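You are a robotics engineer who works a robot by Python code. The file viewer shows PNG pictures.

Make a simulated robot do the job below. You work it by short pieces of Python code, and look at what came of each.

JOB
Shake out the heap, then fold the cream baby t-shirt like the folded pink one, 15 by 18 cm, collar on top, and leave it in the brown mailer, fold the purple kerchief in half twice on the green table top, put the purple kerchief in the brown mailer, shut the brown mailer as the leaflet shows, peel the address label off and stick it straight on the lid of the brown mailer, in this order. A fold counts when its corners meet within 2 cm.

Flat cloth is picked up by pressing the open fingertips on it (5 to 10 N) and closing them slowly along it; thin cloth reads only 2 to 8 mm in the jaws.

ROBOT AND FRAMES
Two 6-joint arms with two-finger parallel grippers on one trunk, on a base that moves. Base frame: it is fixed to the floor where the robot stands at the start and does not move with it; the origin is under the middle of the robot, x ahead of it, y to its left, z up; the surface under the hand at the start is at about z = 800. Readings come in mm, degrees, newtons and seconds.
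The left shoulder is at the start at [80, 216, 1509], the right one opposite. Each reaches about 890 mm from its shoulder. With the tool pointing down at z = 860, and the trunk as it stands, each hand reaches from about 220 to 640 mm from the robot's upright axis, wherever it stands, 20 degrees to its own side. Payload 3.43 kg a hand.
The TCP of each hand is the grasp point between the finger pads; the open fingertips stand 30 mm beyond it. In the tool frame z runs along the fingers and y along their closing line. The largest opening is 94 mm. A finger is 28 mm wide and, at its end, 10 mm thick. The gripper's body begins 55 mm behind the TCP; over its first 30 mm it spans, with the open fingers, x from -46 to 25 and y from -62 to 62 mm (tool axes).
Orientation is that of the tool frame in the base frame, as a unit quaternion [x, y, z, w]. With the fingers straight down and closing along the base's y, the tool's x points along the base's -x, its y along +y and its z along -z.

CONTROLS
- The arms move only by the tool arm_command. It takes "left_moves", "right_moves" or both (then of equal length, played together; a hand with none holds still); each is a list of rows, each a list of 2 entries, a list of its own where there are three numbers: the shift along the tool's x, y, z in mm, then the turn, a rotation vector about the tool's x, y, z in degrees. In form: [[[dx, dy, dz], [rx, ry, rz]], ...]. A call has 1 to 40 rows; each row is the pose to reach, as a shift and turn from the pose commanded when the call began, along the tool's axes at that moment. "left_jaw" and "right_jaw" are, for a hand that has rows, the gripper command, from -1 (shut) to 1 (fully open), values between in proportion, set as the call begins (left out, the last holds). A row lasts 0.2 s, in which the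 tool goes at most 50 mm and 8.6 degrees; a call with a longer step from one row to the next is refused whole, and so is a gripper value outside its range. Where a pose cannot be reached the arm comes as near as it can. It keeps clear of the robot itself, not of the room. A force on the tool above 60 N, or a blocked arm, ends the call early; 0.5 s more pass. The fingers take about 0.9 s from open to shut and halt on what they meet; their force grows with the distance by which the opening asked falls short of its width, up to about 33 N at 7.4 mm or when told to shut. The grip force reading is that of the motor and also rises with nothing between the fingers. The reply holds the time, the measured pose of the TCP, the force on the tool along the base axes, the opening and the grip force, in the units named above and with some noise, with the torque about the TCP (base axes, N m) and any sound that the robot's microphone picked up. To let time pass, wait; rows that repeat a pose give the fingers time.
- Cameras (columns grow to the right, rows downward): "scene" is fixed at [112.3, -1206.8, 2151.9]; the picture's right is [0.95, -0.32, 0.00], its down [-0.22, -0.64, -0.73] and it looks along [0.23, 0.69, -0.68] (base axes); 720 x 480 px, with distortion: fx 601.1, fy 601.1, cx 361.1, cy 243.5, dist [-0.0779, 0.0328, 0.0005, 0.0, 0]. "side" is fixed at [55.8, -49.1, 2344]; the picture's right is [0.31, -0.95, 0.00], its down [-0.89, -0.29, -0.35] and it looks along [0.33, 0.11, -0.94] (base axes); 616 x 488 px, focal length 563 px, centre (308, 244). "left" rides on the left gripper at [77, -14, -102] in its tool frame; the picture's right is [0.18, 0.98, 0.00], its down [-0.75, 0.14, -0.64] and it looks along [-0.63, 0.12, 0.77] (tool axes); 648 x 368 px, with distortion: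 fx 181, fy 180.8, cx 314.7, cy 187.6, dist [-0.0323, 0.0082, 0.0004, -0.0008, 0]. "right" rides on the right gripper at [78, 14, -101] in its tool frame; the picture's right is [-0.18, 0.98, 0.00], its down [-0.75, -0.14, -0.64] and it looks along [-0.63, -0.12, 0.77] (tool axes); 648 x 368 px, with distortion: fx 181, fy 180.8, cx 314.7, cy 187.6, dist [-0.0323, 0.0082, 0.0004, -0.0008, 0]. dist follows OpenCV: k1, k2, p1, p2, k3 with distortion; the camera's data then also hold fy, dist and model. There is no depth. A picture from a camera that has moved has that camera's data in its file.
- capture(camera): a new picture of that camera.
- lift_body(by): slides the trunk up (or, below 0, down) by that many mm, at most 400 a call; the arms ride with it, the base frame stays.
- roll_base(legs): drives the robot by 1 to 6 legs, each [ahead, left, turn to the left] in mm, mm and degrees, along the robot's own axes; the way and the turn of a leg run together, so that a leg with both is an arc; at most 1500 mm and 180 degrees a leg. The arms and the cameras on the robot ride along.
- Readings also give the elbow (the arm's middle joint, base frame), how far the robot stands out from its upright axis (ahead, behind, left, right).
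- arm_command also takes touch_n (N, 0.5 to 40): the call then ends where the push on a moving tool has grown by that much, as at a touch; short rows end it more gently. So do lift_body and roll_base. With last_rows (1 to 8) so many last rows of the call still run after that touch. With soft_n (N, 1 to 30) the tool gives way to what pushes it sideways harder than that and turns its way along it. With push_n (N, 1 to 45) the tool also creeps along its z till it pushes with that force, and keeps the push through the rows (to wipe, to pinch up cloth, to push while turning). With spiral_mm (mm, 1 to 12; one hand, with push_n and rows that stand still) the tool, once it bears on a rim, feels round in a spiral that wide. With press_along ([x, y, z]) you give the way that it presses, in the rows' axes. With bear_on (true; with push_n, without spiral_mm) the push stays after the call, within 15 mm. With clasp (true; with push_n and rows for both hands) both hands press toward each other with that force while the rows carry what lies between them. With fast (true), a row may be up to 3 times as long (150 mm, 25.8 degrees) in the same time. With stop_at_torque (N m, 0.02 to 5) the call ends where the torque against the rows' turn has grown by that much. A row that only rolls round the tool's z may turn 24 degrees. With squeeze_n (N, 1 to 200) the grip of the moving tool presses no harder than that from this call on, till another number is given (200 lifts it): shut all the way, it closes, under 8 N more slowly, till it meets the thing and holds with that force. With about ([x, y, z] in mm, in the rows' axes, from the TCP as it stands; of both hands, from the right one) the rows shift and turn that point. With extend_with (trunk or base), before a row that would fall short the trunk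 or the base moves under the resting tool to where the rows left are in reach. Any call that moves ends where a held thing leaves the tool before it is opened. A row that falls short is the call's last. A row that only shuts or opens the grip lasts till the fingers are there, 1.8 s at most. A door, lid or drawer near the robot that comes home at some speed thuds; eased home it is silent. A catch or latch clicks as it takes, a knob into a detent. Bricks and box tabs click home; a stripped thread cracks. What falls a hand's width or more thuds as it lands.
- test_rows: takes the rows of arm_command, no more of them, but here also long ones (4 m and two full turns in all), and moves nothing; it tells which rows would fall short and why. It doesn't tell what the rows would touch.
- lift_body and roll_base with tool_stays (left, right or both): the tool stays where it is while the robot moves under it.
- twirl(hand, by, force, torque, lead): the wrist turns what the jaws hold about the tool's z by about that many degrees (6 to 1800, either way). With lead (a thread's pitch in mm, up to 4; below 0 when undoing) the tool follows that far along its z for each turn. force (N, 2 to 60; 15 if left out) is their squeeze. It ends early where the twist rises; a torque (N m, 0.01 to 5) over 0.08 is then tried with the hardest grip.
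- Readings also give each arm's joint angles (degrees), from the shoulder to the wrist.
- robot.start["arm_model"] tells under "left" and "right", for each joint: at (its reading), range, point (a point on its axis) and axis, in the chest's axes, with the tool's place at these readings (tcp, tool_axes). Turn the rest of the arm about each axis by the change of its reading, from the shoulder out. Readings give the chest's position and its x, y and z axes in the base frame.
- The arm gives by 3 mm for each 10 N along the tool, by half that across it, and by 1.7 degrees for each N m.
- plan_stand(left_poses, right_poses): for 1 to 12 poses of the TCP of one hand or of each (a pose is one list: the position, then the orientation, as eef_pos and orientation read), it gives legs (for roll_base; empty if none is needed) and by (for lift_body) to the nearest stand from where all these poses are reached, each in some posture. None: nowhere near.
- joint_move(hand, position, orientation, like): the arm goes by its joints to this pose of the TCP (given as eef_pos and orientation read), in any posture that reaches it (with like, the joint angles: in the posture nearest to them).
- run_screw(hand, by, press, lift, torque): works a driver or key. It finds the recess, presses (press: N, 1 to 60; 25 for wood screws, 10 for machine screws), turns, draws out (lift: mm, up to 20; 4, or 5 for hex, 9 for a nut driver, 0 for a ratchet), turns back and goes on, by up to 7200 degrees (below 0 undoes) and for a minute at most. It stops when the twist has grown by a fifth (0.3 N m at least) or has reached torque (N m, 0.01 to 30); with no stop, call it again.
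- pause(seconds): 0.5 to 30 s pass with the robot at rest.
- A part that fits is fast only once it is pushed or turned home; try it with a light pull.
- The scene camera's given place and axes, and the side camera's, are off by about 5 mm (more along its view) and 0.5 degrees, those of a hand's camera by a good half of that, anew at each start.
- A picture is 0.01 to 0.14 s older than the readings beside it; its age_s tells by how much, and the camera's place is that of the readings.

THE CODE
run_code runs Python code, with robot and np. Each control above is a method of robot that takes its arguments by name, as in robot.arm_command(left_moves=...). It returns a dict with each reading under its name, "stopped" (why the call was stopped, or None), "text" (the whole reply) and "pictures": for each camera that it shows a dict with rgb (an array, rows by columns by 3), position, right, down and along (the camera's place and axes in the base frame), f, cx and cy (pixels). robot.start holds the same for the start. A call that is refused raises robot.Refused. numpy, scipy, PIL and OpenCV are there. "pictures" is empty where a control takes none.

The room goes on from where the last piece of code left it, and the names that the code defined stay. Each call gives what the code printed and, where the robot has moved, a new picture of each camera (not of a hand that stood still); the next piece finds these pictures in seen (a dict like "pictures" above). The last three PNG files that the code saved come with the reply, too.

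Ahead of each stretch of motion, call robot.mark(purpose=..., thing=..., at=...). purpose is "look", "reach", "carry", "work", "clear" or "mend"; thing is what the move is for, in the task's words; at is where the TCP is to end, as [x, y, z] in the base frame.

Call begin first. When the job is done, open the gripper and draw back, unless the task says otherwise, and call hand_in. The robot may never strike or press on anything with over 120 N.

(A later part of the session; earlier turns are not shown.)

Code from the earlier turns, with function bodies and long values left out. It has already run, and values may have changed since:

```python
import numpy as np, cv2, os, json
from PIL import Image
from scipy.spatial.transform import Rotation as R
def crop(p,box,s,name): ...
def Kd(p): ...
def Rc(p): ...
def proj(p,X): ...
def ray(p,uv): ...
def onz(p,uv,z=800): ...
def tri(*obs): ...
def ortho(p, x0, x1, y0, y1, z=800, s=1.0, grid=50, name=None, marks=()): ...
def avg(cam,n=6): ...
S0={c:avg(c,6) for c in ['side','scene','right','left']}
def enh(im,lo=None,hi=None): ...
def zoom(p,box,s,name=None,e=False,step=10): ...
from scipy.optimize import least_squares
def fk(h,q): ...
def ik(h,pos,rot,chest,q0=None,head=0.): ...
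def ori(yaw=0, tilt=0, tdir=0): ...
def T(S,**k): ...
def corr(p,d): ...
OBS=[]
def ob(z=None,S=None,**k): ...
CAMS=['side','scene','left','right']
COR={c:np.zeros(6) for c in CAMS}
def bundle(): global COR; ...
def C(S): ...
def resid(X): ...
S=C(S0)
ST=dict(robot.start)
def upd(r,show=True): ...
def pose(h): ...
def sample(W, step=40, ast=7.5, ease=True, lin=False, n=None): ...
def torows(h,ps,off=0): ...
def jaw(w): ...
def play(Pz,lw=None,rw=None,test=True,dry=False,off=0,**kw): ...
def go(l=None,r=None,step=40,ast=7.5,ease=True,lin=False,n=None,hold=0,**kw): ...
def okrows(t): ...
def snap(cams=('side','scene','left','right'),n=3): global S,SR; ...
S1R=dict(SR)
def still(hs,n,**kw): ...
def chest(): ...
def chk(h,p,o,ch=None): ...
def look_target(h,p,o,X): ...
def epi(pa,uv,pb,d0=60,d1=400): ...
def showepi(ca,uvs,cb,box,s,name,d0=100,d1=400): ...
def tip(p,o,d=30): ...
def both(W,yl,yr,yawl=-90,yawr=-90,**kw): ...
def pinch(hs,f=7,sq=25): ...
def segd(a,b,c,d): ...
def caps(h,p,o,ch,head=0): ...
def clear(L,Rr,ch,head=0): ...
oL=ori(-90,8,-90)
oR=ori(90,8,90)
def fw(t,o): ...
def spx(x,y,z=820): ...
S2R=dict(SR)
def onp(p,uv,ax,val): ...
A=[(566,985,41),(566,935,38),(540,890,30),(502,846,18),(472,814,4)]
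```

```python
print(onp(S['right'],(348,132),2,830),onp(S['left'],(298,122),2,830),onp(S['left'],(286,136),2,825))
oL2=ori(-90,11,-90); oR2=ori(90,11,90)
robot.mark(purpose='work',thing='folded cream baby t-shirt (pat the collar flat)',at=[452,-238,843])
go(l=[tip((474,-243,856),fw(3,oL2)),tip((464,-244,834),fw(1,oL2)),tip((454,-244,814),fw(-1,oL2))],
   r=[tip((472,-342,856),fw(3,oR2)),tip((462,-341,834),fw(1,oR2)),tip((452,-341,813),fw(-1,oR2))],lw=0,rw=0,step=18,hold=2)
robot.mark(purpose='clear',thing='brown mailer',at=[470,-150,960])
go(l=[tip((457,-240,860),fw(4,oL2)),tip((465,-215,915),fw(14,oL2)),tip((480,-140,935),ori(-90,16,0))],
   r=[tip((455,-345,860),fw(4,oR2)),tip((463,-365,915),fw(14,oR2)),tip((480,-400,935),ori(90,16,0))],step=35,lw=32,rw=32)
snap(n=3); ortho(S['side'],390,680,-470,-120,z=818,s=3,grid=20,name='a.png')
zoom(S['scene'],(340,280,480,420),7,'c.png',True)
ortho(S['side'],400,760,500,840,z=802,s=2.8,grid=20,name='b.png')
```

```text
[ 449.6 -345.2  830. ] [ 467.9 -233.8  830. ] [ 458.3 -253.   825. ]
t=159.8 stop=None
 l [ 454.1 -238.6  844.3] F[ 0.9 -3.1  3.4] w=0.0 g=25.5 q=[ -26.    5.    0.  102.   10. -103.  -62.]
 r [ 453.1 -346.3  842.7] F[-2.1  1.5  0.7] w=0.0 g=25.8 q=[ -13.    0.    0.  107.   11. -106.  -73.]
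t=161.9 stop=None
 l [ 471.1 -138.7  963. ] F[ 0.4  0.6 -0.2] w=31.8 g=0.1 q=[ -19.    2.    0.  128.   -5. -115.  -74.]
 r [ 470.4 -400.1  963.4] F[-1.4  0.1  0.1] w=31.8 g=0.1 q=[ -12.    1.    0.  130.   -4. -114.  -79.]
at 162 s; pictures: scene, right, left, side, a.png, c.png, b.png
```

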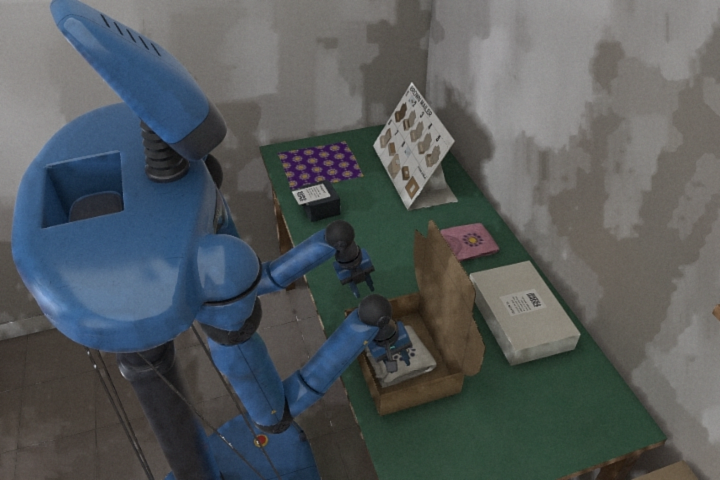

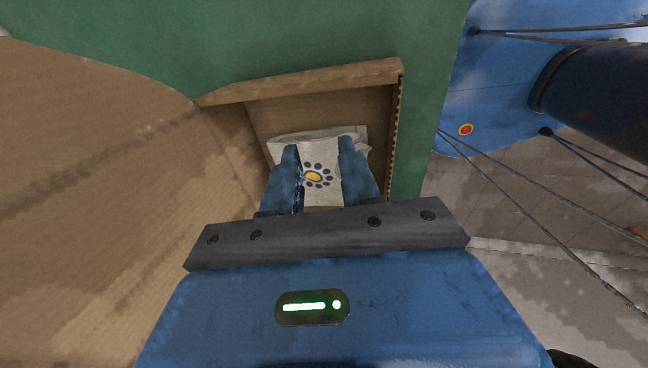

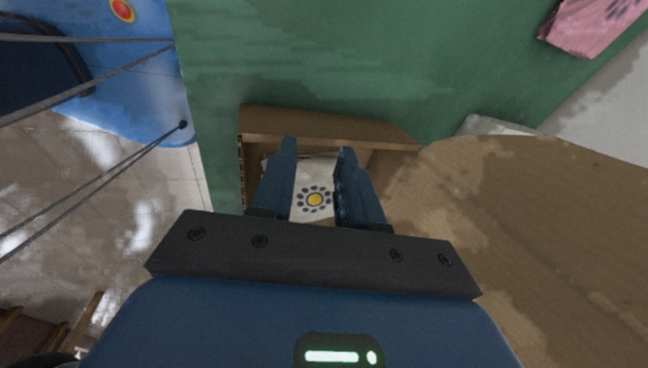

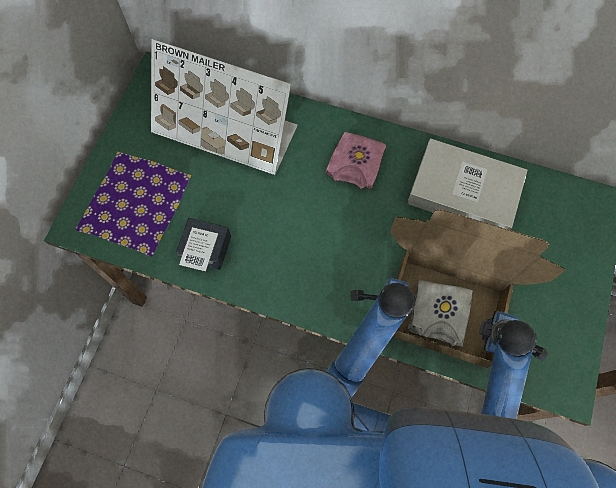

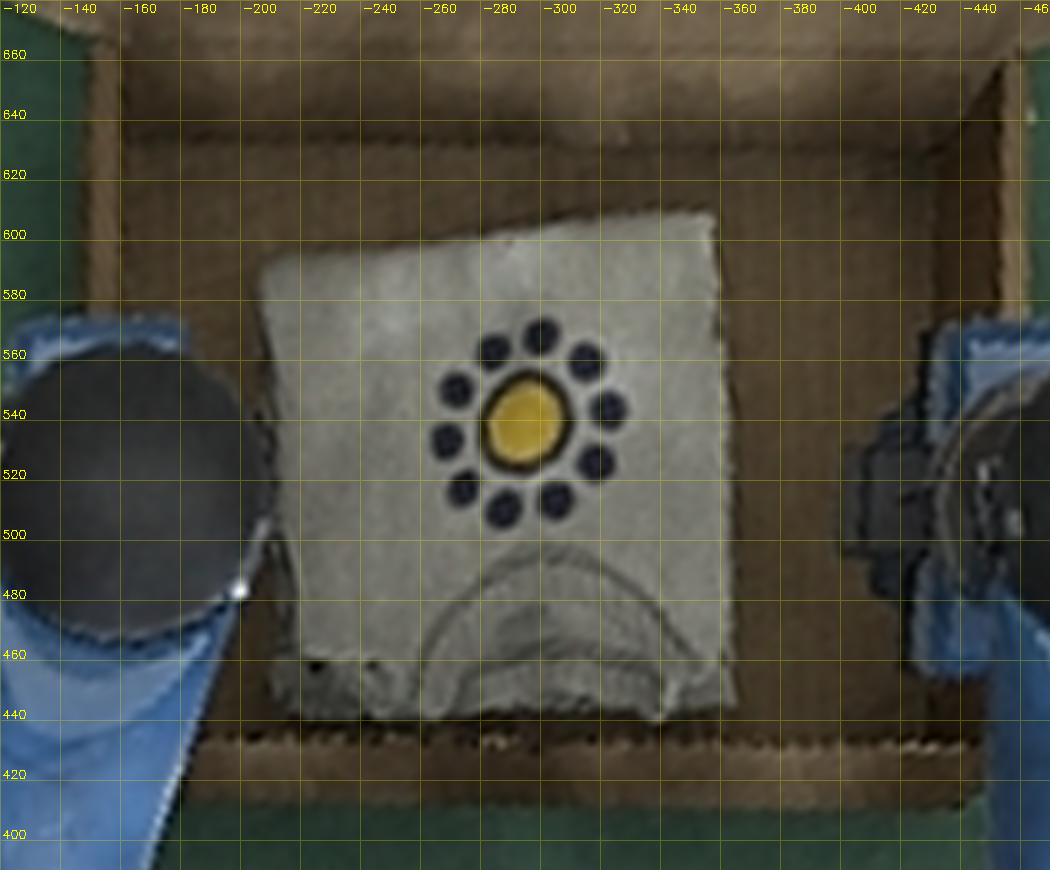

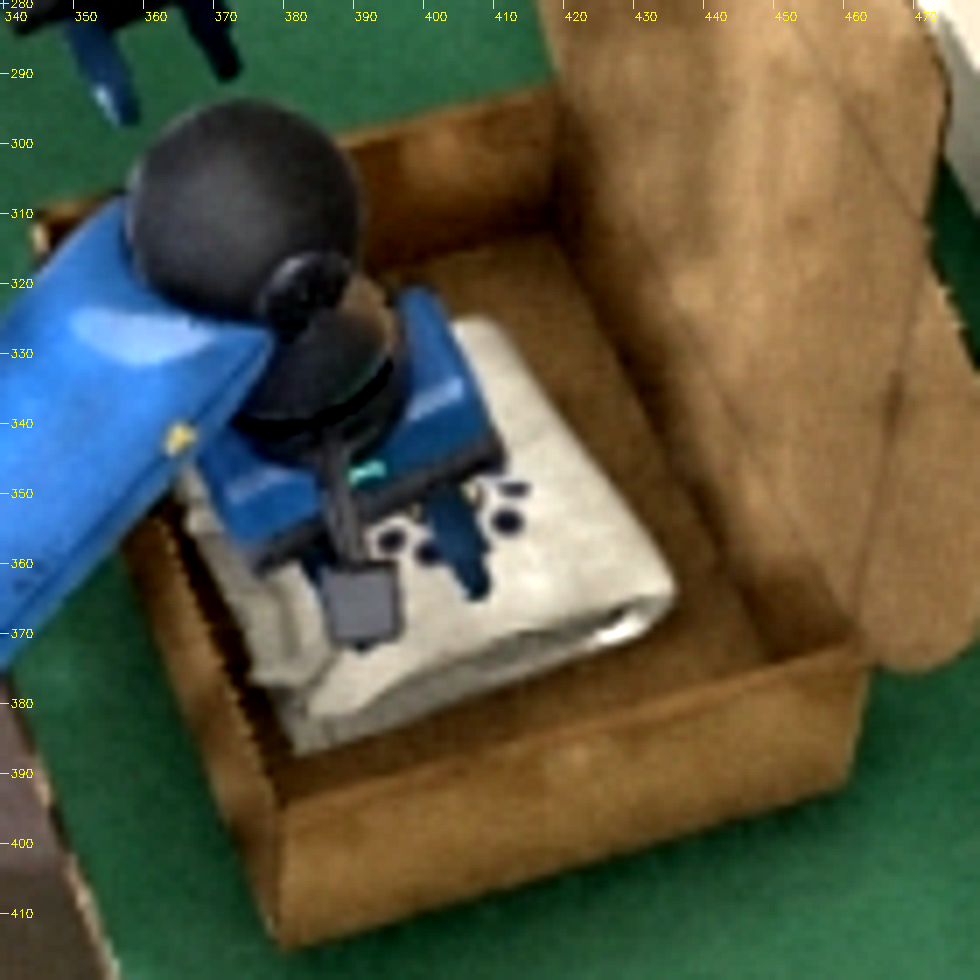

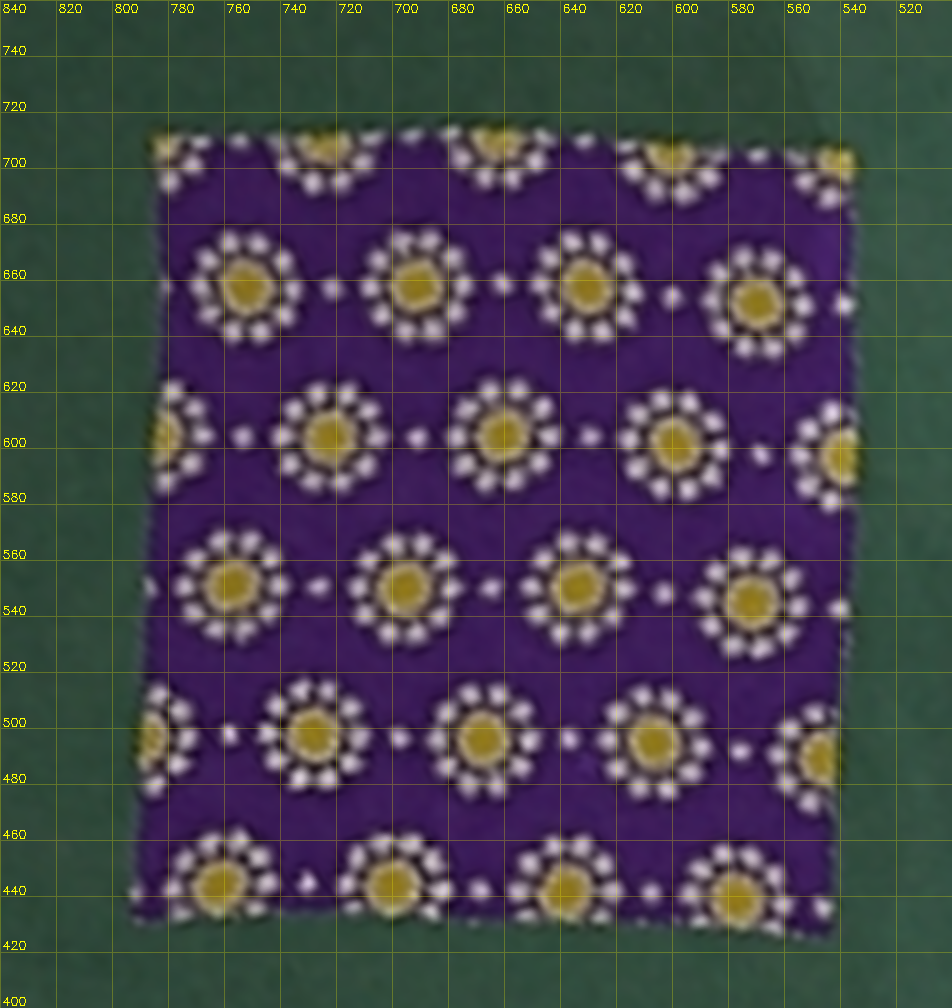

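```python
print('wall side',[onz(S['side'],uv,0).round().tolist() for uv in [(33,480),(70,390),(112,300)]])
print('wall scene',[onz(S['scene'],uv,0).round().tolist() for uv in [(5,337),(100,318),(270,280)]])
print('table corner',onz(S['side'],(45,239),800).round(),onz(S['scene'],(260,147),800).round())
print(ST['stands out'])
ch=np.array([60,620,1344])
oL=ori(-90,8,-90); oR=ori(90,8,90)
print('f1',[clear(tip((x,772,z),ori(-90,t,0)),tip((x-5,548,z),ori(90,t,0)),ch) for x,z,t in [(700,802,0),(570,925,25),(445,810,35)]])
for y,z,rf,rn,tn in [(780,802,0,0,8),(730,880,10,0,15),(665,915,20,5,20),(600,885,28,10,20),(555,810,35,15,15)]:
    print(clear(tip((445,y,z),R.from_euler('x',rn,degrees=True)*ori(0,tn,0)),tip((556,y,z),R.from_euler('x',rf,degrees=True)*ori(179,8,180)),ch))
print(ik('right',*tip((556,780,802),ori(179,8,180)),ch,[-45,30,0,60,0,-90,-130])[:2])
```

```text
wall side [[-359.0, 920.0, -0.0], [-11.0, 936.0, 0.0], [384.0, 934.0, 0.0]]
wall scene [[-910.0, 939.0, 0.0], [-479.0, 916.0, 0.0], [341.0, 897.0, 0.0]]
table corner [379. 863. 800.] [377. 858. 800.]
[470.0, 370.0, 350.0, 350.0]
f1 ['clr 124 (3, 3) err 0/0 j4 53/48', 'clr 124 (3, 3) err 0/0 j4 122/119', 'clr 124 (3, 3) err 0/0 j4 124/120']
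clr 33 (2, 1) err 0/0 j4 118/41
clr 47 (3, 1) err 0/0 j4 130/76
clr 31 (3, 1) err 0/0 j4 129/92
clr 23 (3, 1) err 0/0 j4 115/93
clr 2 (1, 1) err 0/5 j4 93/82
(array([ -39.9301694 ,   42.74830341,    0.        ,   41.49002071,
          5.12581912,  -90.40820751, -139.31765376]), 4.813281195917606e-13)
at 162 s; pictures: none, as the robot has not moved
```

```python
ch=np.array([82,545,1334])
print('f1',[clear(tip((x,772,z),ori(-90,t,0)),tip((x-5,548,z),ori(90,t,0)),ch) for x,z,t in [(700,802,0),(570,925,25),(445,810,35)]])
for y,z,rf,rn,tn in [(780,802,0,0,8),(730,880,10,0,15),(665,915,20,5,20),(600,885,28,10,20),(555,810,35,15,15)]:
    print(clear(tip((445,y,z),R.from_euler('x',rn,degrees=True)*ori(0,tn,0)),tip((556,y,z),R.from_euler('x',rf,degrees=True)*ori(179,6,180)),ch))
robot.mark(purpose='reach',thing='purple kerchief',at=[703,771,868])
upd(robot.roll_base(legs=[[50,798,0]])); print(ST['robot x, y, heading'],chest(),ST['stands out'])
go(l=[((610,730,940),ori(-90,8,0)),((703,771,868),ori(-90,0))],r=[((615,490,945),ori(90,8,0)),((698,549,868),ori(90,0))],lw=32,rw=32)
snap(n=3)
Image.fromarray(np.hstack([ortho(S['left'],640,760,720,840,z=801.5,s=5,grid=20),ortho(S['right'],640,760,480,600,z=801.5,s=5,grid=20)])).save('a.png')
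```

```text
f1 ['clr 124 (3, 3) err 0/0 j4 64/50', 'clr 124 (3, 3) err 0/0 j4 128/116', 'clr 124 (3, 3) err 0/0 j4 129/116']
clr 39 (3, 3) err 0/0 j4 123/14
clr 53 (3, 3) err 0/0 j4 137/71
clr 50 (3, 1) err 0/0 j4 140/91
clr 44 (3, 1) err 0/0 j4 128/96
clr 37 (2, 1) err 0/0 j4 108/88
t=166.5 stop=None
 l [519.6 634.2 962.7] F[-0.3 -0.4  0. ] w=31.8 g=0.2 q=[ -19.    3.    0.  128.   -5. -115.  -74.]
 r [519.7 373.2 963.4] F[-0.9  0.7  1.5] w=31.8 g=0.1 q=[ -12.    1.    0.  130.   -4. -115.  -79.]
[78.5, 523.8, 0.6] [  80.7  519.2 1344.2] [470.0, 360.0, 320.0, 320.0]
t=168.7 stop=None
 l [702.8 772.9 867.1] F[-0.8 -2.   0.5] w=31.8 g=0.0 q=[  4.  32.   0.  67.   0. -99. -94.]
 r [697.8 550.5 868.4] F[-0.8 -0.5  0.6] w=31.8 g=0.0 q=[-24.  42.   0.  50.  -0. -92. -65.]
at 169 s; pictures: scene, right, left, side, a.png
```

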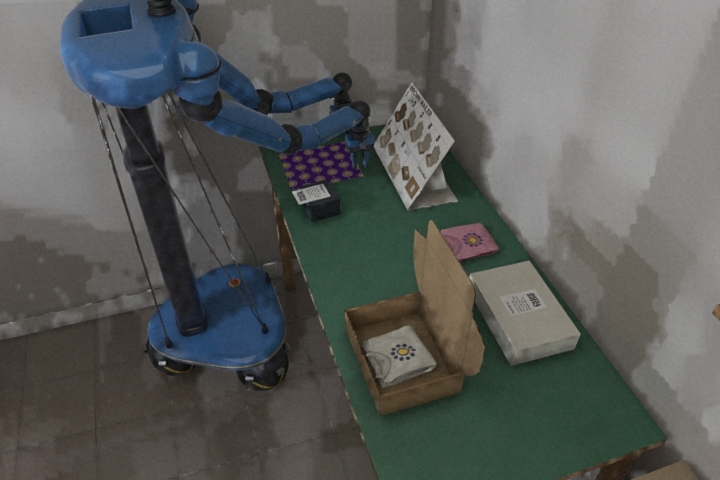

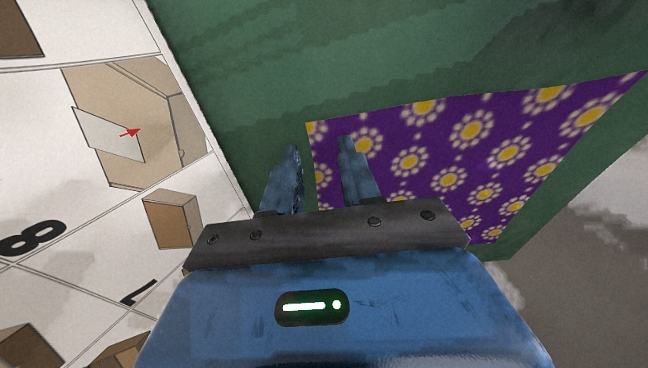

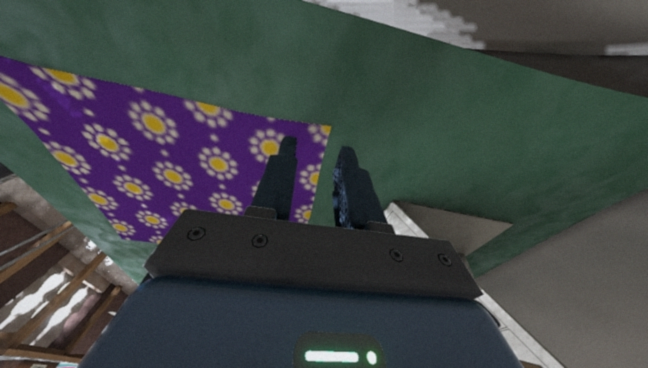

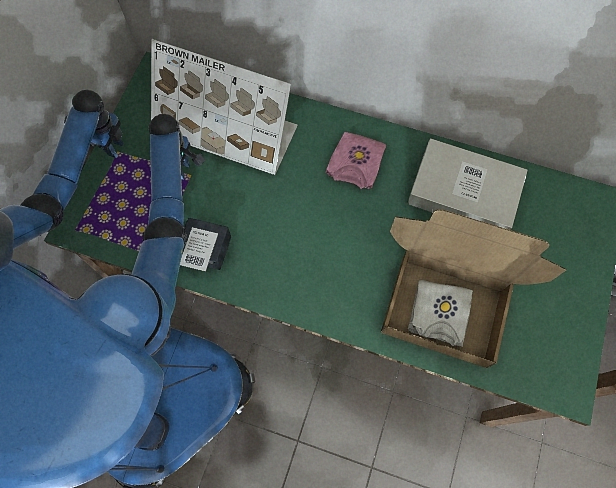

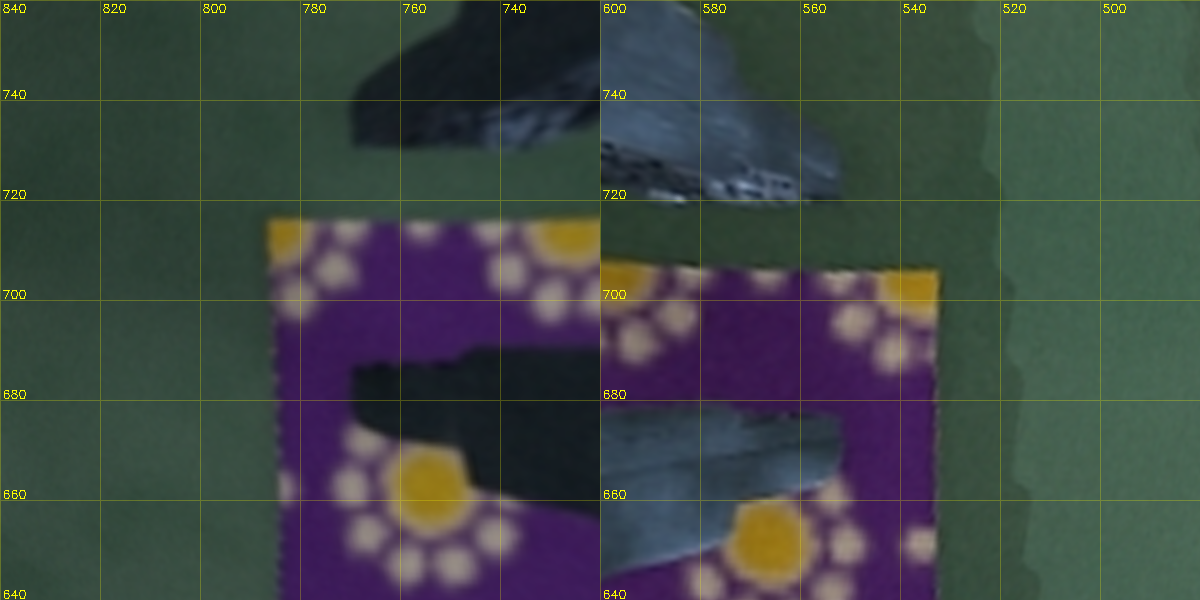

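```python
def flowers(p,amin=6):
    im=p['rgb'].astype(float); sc=(im[...,0]+im[...,1])/2-im[...,2]
    hsv=cv2.cvtColor(p['rgb'],cv2.COLOR_RGB2HSV)
    m=((hsv[...,0]>15)&(hsv[...,0]<35)&(hsv[...,1]>130)&(hsv[...,2]>50)).astype(np.uint8)
    n,lab,st,c=cv2.connectedComponentsWithStats(m)
    return [c[i] for i in range(1,n) if st[i,4]>=amin]
FL=[(444,762),(443,700),(442,638),(498,728),(496,668),(495,606),(551,757),(550,695),(549,634),(545,572),(604,722),(604,661),(601,600),(658,752),(659,691),(657,631),(652,570)]
views=[('left',S0['left']),('left',S1R['left']),('left',SR['left']),('right',SR['right']),('side',S2R['side']),('scene',S2R['scene'])]
det=[(c,p,flowers(p,4)) for c,p in views]
OBS0=list(OBS); new=[]
for f in FL:
    o=[]
    for c,p,ds in det:
        q=corr(p,COR[c])
        if c=='scene' or not ds: continue
        W=np.array([onz(q,d,802)[:2] for d in ds]); k=np.linalg.norm(W-f,axis=1).argmin()
        if np.linalg.norm(W[k]-f)<9:
            u=ds[k]
            if c!='side' and u[1]>128 and 170<u[0]<450 and not(c=='left' and p is SR['left'] and u[0]<245): continue
            if c!='side' and u[1]>195: continue
            o.append((c,p,np.array(u)))
    if len(o)>1: new.append((801.5,o))
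print([[c for c,_,_ in o] for z,o in new])
OBS=OBS0+new
# fingertips fix the hand cameras' sideways offset
X=bundle()
for i,((z,o),x) in enumerate(zip(OBS,X)):
    if i>=len(OBS0): print(x.round(),[(c,(proj(corr(p,COR[c]),x)-uv).round(1).tolist()) for c,p,uv in o])
```

```text
[['left', 'left', 'left', 'side'], ['left', 'left', 'left', 'side'], ['left', 'left', 'right', 'side'], ['left', 'left', 'left', 'side'], ['left', 'right', 'side'], ['right', 'side'], ['left', 'left', 'left', 'side'], ['left', 'side'], ['right', 'side'], ['left', 'side']]
{'side': array([ 1.38,  0.94, -0.17,  0.14, -0.18,  0.06]), 'scene': array([-1.59, -0.14, -2.13, -0.09, -0.03, -0.22]), 'left': array([-0.19, -0.54,  8.21,  0.22,  0.12,  0.15]), 'right': array([-3.34,  4.28,  0.07, -0.06, -0.2 ,  0.24])} dz -1.0752995810083186 cost 29.931443154571298 258
[446. 761. 800.] [('left', [-0.3, 0.0]), ('left', [-0.9, -0.1]), ('left', [-0.3, -0.1]), ('side', [0.2, -0.1])]
[445. 700. 801.] [('left', [0.2, -0.1]), ('left', [-0.0, -0.1]), ('left', [0.1, 0.0]), ('side', [-0.2, -0.2])]
[443. 637. 801.] [('left', [0.2, -0.0]), ('left', [-0.1, -0.2]), ('right', [-0.1, 0.1]), ('side', [0.2, -0.3])]
[500. 728. 801.] [('left', [0.2, 0.1]), ('left', [-0.1, -0.2]), ('left', [0.1, 0.0]), ('side', [-0.3, -0.0])]
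[497. 667. 800.] [('left', [0.0, 0.0]), ('right', [-0.0, 0.1]), ('side', [-0.0, 0.1])]
[497. 606. 800.] [('right', [0.0, -0.1]), ('side', [-0.1, -0.1])]
[553. 757. 800.] [('left', [0.3, 0.1]), ('left', [-0.0, -0.1]), ('left', [0.0, 0.1]), ('side', [-0.1, -0.1])]
[552. 695. 800.] [('left', [0.0, 0.1]), ('side', [-0.2, 0.0])]
[547. 571. 800.] [('right', [0.0, -0.0]), ('side', [-0.0, -0.1])]
[606. 722. 800.] [('left', [0.0, 0.1]), ('side', [-0.2, 0.1])]
at 169 s; pictures: none, as the robot has not moved
```

```python
Image.fromarray(np.vstack([zoom(S0['left'],(170,120,480,275),4.2,None,True),zoom(S0['right'],(170,115,480,255),4.2,None,True)])).save('a.png')
Image.fromarray(np.hstack([zoom(SR['left'],(255,120,385,215),5.5,None,True),zoom(SR['right'],(255,120,385,215),5.5,None,True)])).save('b.png')
for h in('left','right'):
    p0=np.array(robot.start[h+'_eef_pos']); r0=R.from_quat(robot.start[h+'_orientation'])
    pts=[(14,-47,30),(14,47,30),(-14,-47,30),(-14,47,30),(14,-16,30),(14,16,30),(0,0,30)]
    print(h,'raw',proj(S0[h],p0+r0.apply(pts)).round(1).tolist()); print(h,'cor',proj(corr(S0[h],COR[h]),p0+r0.apply(pts)).round(1).tolist())
```

```text
left raw [[258.6, 132.8], [375.0, 153.0], [258.9, 163.5], [363.2, 179.5], [299.0, 139.7], [338.6, 146.6], [315.8, 158.3]]
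left cor [[255.8, 129.2], [379.3, 151.1], [256.5, 162.0], [366.3, 179.2], [298.7, 136.7], [340.8, 144.1], [316.5, 156.5]]
right raw [[255.3, 153.3], [371.8, 133.2], [267.1, 179.9], [371.5, 163.8], [291.7, 146.9], [331.5, 140.0], [314.6, 158.6]]
right cor [[258.8, 148.0], [375.7, 128.2], [270.1, 175.2], [374.7, 159.3], [295.5, 141.7], [335.3, 134.9], [318.1, 153.7]]
at 169 s; pictures: a.png, b.png
```

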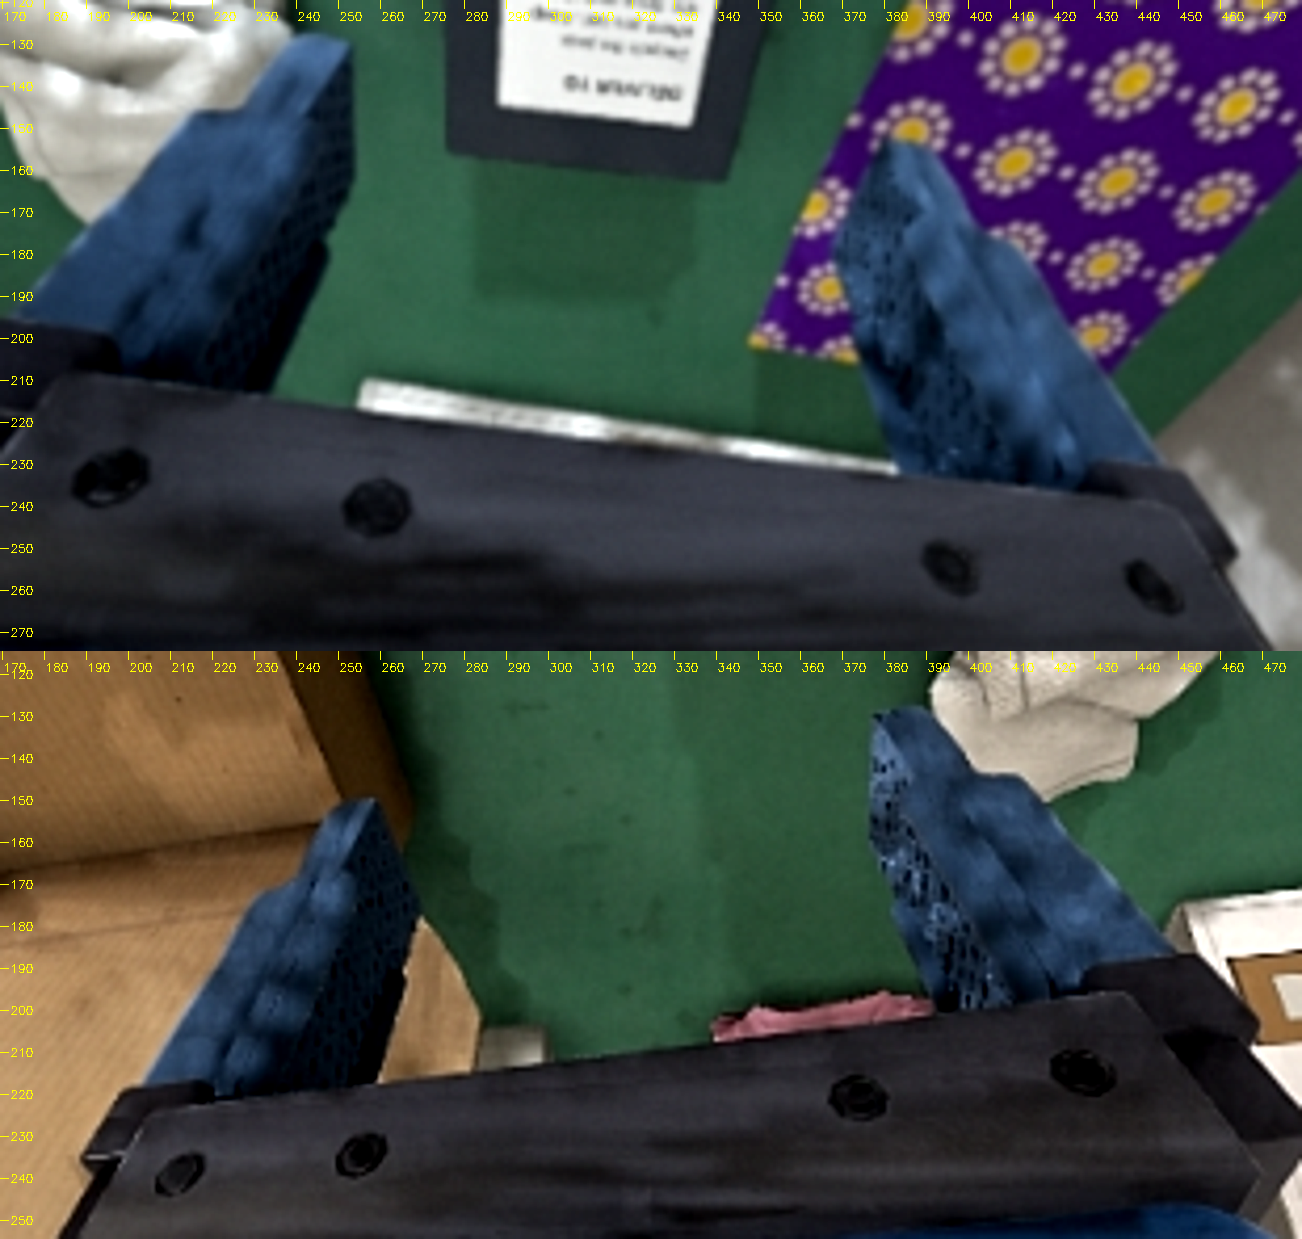

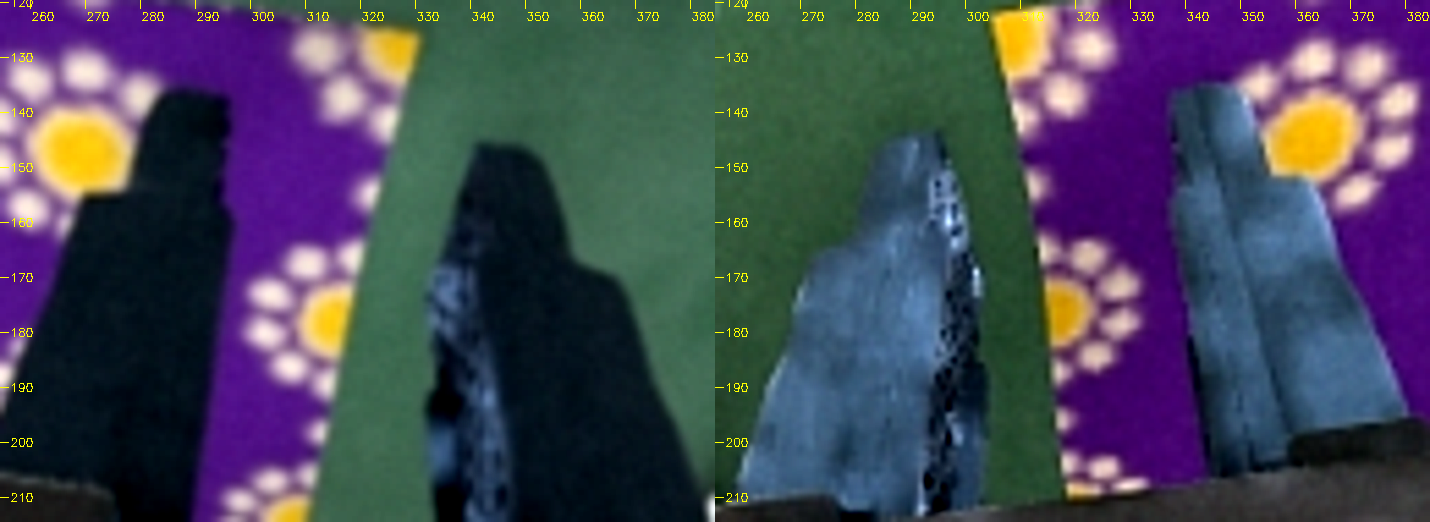

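```python
FIX=[]
for h,uvs in dict(left=[(252.5,129.5),(378,152.5),(253,162),(367.5,181),(296,137),(341,145.5)],right=[(258,149.5),(377,129),(269,176),(377,160),(294,143.3),(337.5,135.7)]).items():
    p0=np.array(robot.start[h+'_eef_pos']); r0=R.from_quat(robot.start[h+'_orientation'])
    for pt,uv in zip([(13.5,-48,30),(13.5,48,30),(-13.5,-48,30),(-13.5,48,30),(13.5,-17,30),(13.5,17,30)],uvs): FIX.append((h,S0[h],p0+r0.apply(pt),np.array(uv)))
def bundle():
    global COR
    X0=np.array([tri(*[(corr(p,COR[c]),uv) for c,p,uv in o])[0] for z,o in OBS])
    def f(v):
        d={c:v[6*i:6*i+6] for i,c in enumerate(CAMS)}; X=v[25:].reshape(-1,3); r=[]
        for c in CAMS:
            k=1 if c in('side','scene') else .55
            r+=list(d[c]/(k*np.array([5,5,10,.4,.4,.4])))
        r.append(v[24]/1.)
        for c,p,x,uv in FIX: r+=list((proj(corr(p,d[c]),x)-uv)/.8)
        for (z,o),x in zip(OBS,X):
            for c,p,uv in o: r+=list((proj(corr(p,d[c]),x)-uv)/(.35 if z else .7))
            if z: r.append((x[2]-z-v[24])/.8)
        return np.array(r)
    s=least_squares(f,np.r_[np.concatenate([COR[c] for c in CAMS]),0,X0.ravel()],loss='soft_l1')
    COR={c:s.x[6*i:6*i+6] for i,c in enumerate(CAMS)}
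    print({c:v.round(2) for c,v in COR.items()},'dz',s.x[24],'cost',s.cost,len(s.fun))
    return s.x[25:].reshape(-1,3)
X=bundle(); S=C(SR); print(X[10:23].round(1))
print('corners',onz(S['left'],(330.7,125.7),801).round(1),onz(S['right'],(305,121.5),801).round(1))
Sb=C(S2R); print([onz(Sb['side'],uv,801).round(1).tolist() for uv in [(117,151),(190.5,174.3),(74.7,229.8),(151.5,256)]])
```

```text
{'side': array([ 1.23,  0.98,  0.95,  0.16, -0.18, -0.01]), 'scene': array([-2.82,  0.08, -1.6 , -0.07, -0.06, -0.29]), 'left': array([ 0.9 , -1.07,  9.39,  0.2 ,  0.24,  0.11]), 'right': array([-3.52,  3.6 ,  0.99, -0.12, -0.16,  0.15])} dz -2.1425468503002185 cost 36.07825565023936 282
[[ 417.2  358.3  871.5]
 [ 530.9  365.7  874.9]
 [ 509.6  256.9  807.6]
 [ 514.4  176.8  802.7]
 [ 564.5  130.2  830.1]
 [ 628.   144.6  838.5]
 [ 686.3  232.9  808.1]
 [ 419.  -146.   880.4]
 [ 416.1 -445.3  880.9]
 [ 635.2 -436.7  801.4]
 [ 416.4 -445.6  798.3]
 [ 644.9  -87.5 1065.9]
 [ 637.4 -510.  1069.2]]
corners [715.  785.8 801. ] [707.8 533.7 801. ]
[[713.4, 783.3, 801.0], [709.1, 535.5, 801.0], [433.4, 790.2, 801.0], [428.2, 542.6, 801.0]]
at 169 s; pictures: none, as the robot has not moved
```

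```python
go(l=[(708,772,834)],r=[(702,548,834)],step=25)
robot.mark(purpose='work',thing='purple kerchief',at=[708,772,831])
pinch(['left','right'])
snap(n=2); ortho(S['side'],380,780,480,840,z=801,s=2.6,grid=20,name='a.png')
Image.fromarray(np.hstack([zoom(S['left'],(230,90,400,220),4,None,True),zoom(S['right'],(230,90,400,220),4,None,True)])).save('b.png')
```

```text
t=169.5 stop=None
 l [708.6 770.9 834.8] F[-1.3 -2.9  1.2] w=31.8 g=0.0 q=[  3.  34.   0.  59.   0. -93. -93.]
 r [702.2 547.4 834. ] F[-0.3  0.1 -0.9] w=31.8 g=0.0 q=[-24.  44.   0.  40.  -0. -84. -66.]
t=170.6 stop=None
 l [707.8 771.2 831.3] F[-0.8 -2.5  7. ] w=31.8 g=0.1 q=[  3.  34.   0.  58.   0. -92. -94.]
 r [702.5 547.9 831.4] F[-1.1 -1.   7.1] w=32.2 g=0.4 q=[-24.  45.   0.  37.  -0. -82. -66.]
t=175.7 stop=None
 l [707.6 770.9 831.4] F[-0.5 -1.1  6.3] w=0.0 g=10.3 q=[  3.  34.   0.  58.   0. -92. -93.]
 r [702.4 548.3 831.4] F[-2.4  0.   7.7] w=0.0 g=9.8 q=[-24.  45.   0.  38.   0. -82. -66.]
at 176 s; pictures: scene, right, left, side, a.png, b.png
```

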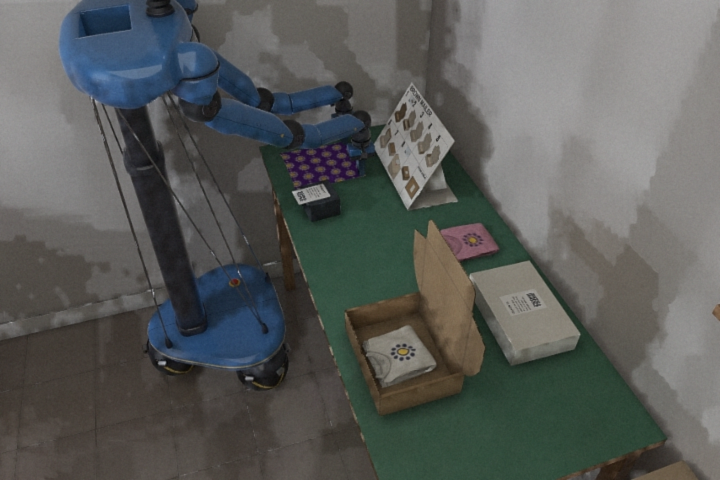

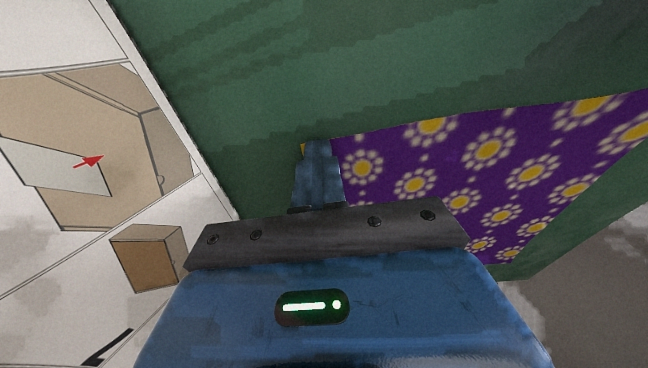

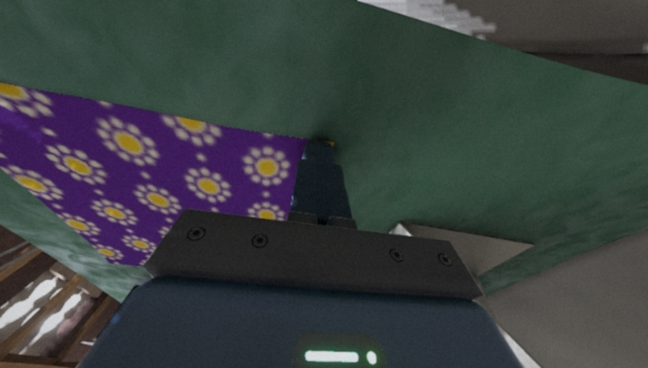

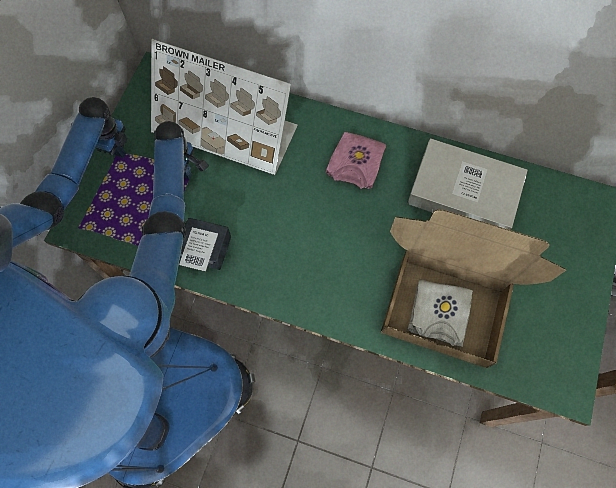

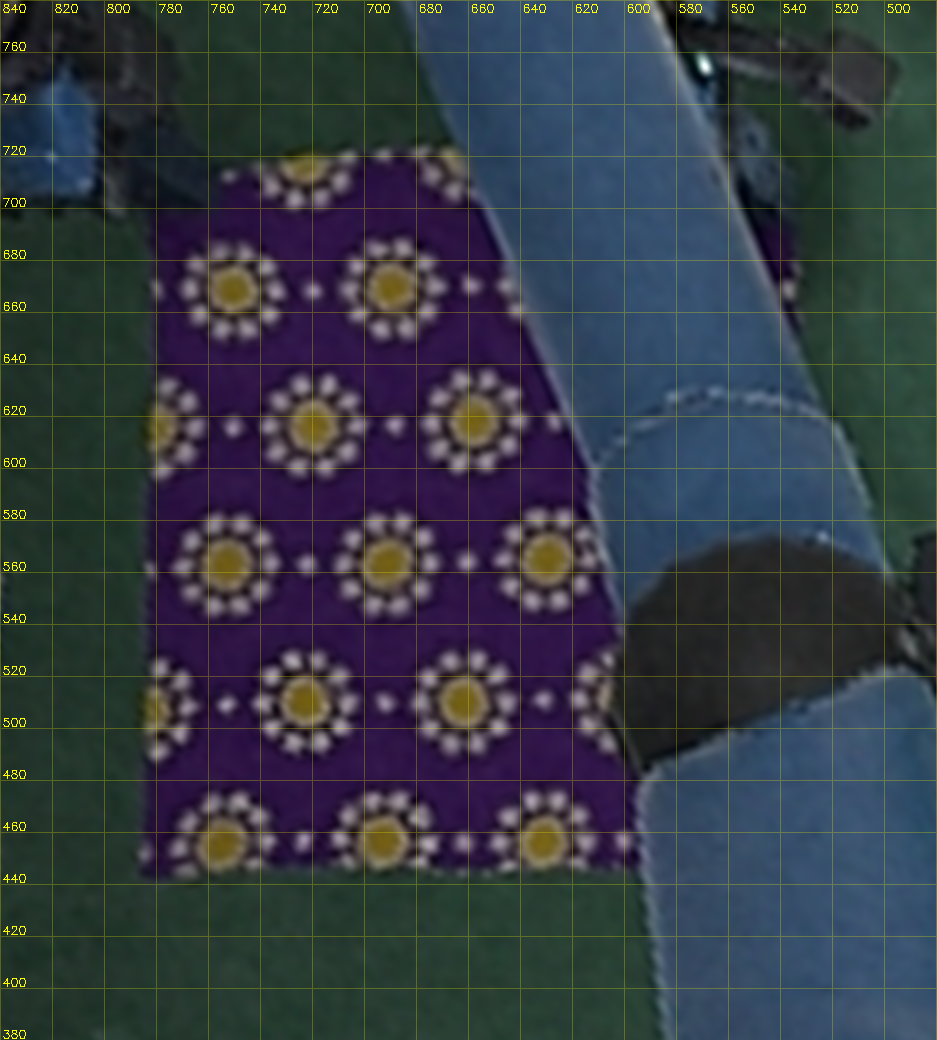

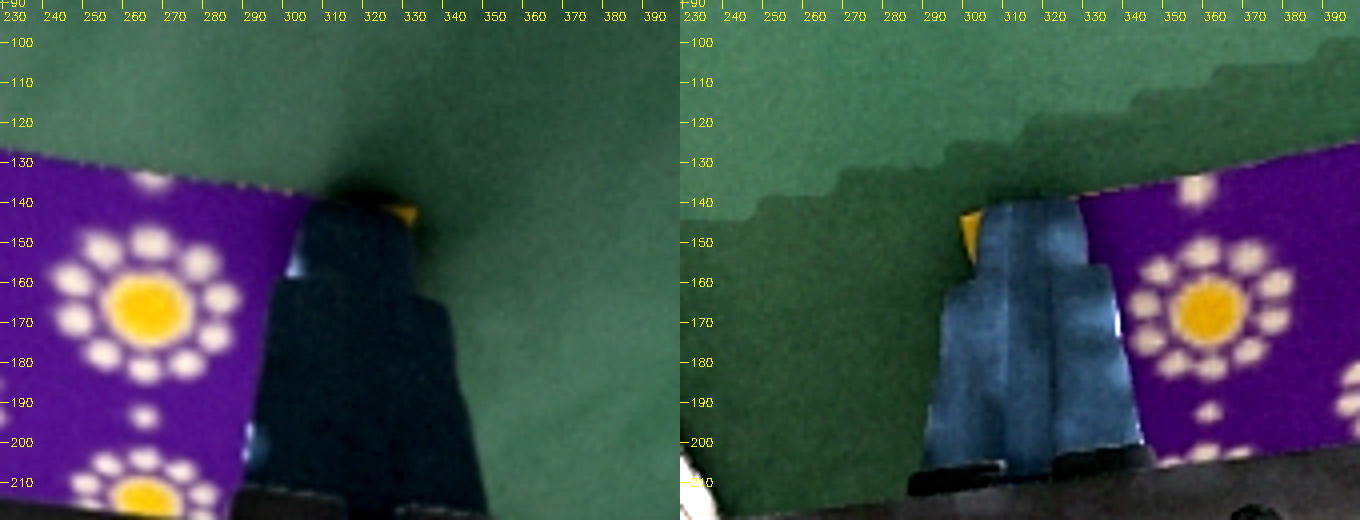

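```python
robot.mark(purpose='mend',thing='purple kerchief',at=[692,770,845])
go(l=[(707,771,842),(692,770,848)],r=[(702,548,842),(687,549,848)],lw=40,rw=40,step=12,hold=1)
snap(n=2)
Image.fromarray(np.hstack([ortho(S['left'],640,760,720,840,z=801,s=5,grid=20),ortho(S['right'],640,760,480,600,z=801,s=5,grid=20)])).save('a.png')
```

```text
t=177.0 stop=None
 l [692.8 770.7 844.3] F[-0.4 -1.4  0.6] w=39.9 g=0.2 q=[  3.  30.   0.  66.   0. -97. -93.]
 r [687.  548.5 844.8] F[-0.7  0.5  0.4] w=39.9 g=0.1 q=[-25.  40.   0.  50.  -0. -90. -65.]
at 177 s; pictures: scene, right, left, side, a.png
```

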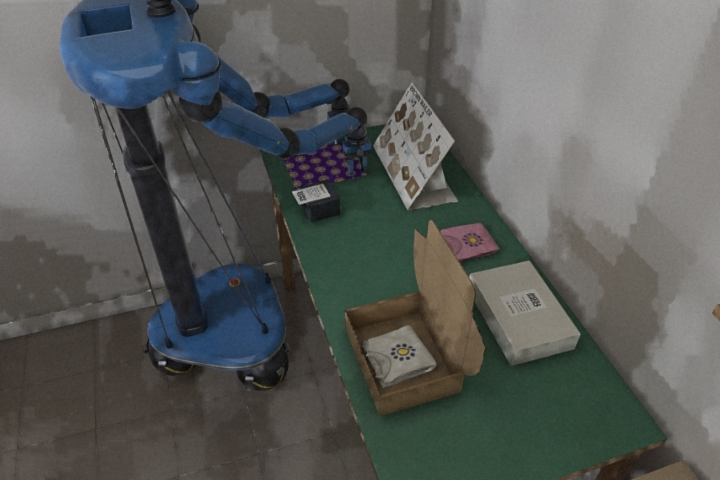

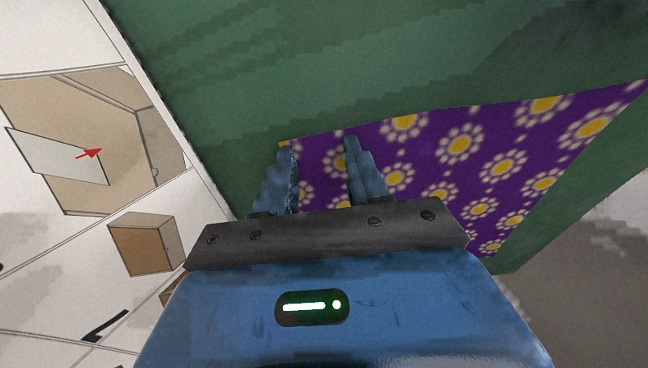

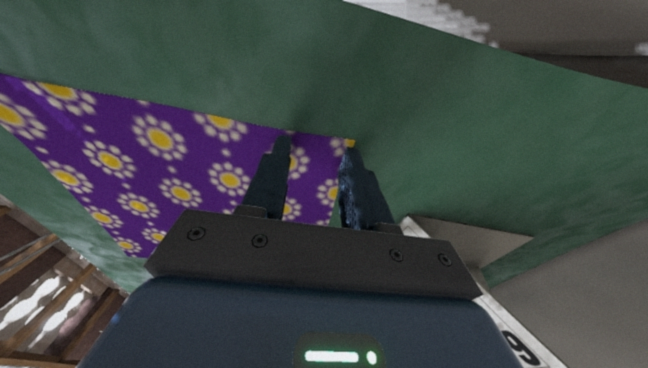

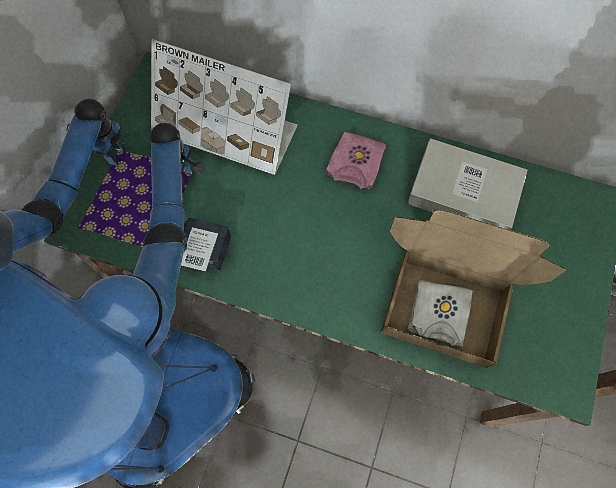

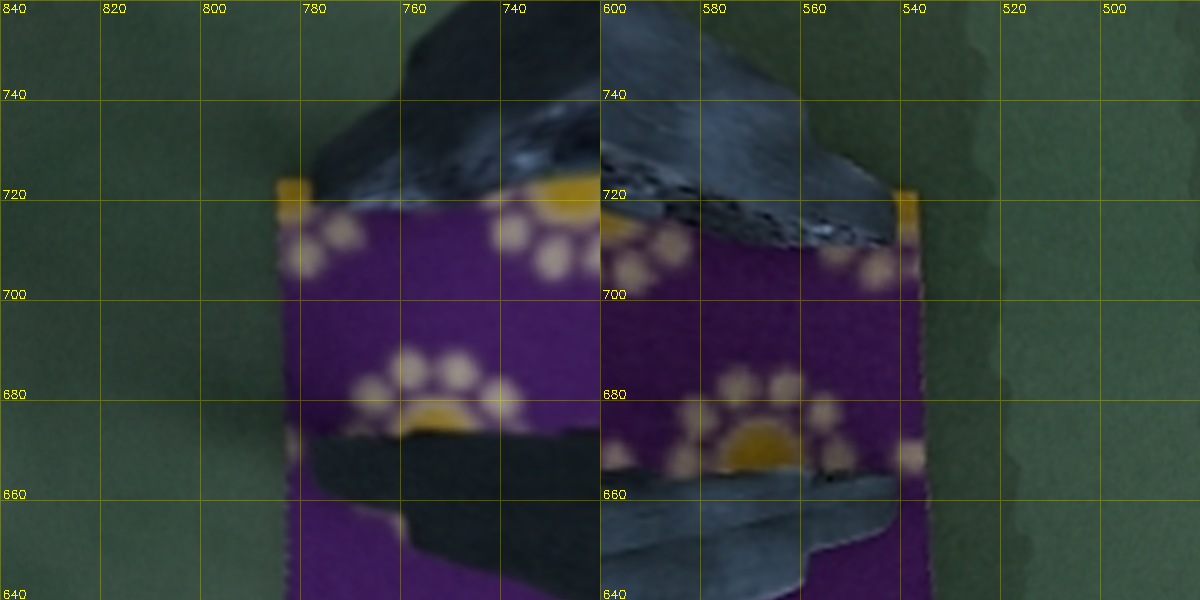

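```python
go(l=[(694,770,833.5)],r=[(692,549,833.5)],step=14)
robot.mark(purpose='work',thing='purple kerchief',at=[694,770,831])
pinch(['left','right'])
snap(n=2); ortho(S['side'],380,780,480,840,z=801,s=2.6,grid=20,name='a.png')
Image.fromarray(np.hstack([zoom(S['left'],(230,90,400,220),4,None,True),zoom(S['right'],(230,90,400,220),4,None,True)])).save('b.png')
```

```text
t=177.8 stop=None
 l [693.1 769.8 833.6] F[-1.  -0.8  1.9] w=39.9 g=0.1 q=[  3.  30.   0.  64.   0. -95. -93.]
 r [691.5 549.8 833.2] F[-1.5  0.  -0.6] w=39.9 g=0.1 q=[-24.  42.   0.  44.  -0. -86. -65.]
t=178.8 stop=None
 l [693.1 769.8 831.4] F[-1.7 -2.   8.6] w=39.9 g=0.5 q=[  3.  31.   0.  63.  -0. -94. -93.]
 r [690.9 549.4 831.5] F[0.3 0.6 5.3] w=39.9 g=0.0 q=[-24.  42.   0.  43.  -0. -85. -65.]
t=180.8 stop=None
 l [694.1 769.5 831.4] F[-1.6 -1.7  8.2] w=2.1 g=33.3 q=[  3.  31.   0.  63.  -0. -94. -94.]
 r [691.6 549.5 831.4] F[-1.  -0.7  6.5] w=2.1 g=32.4 q=[-24.  42.   0.  43.   0. -85. -66.]
at 181 s; pictures: scene, right, left, side, a.png, b.png
```

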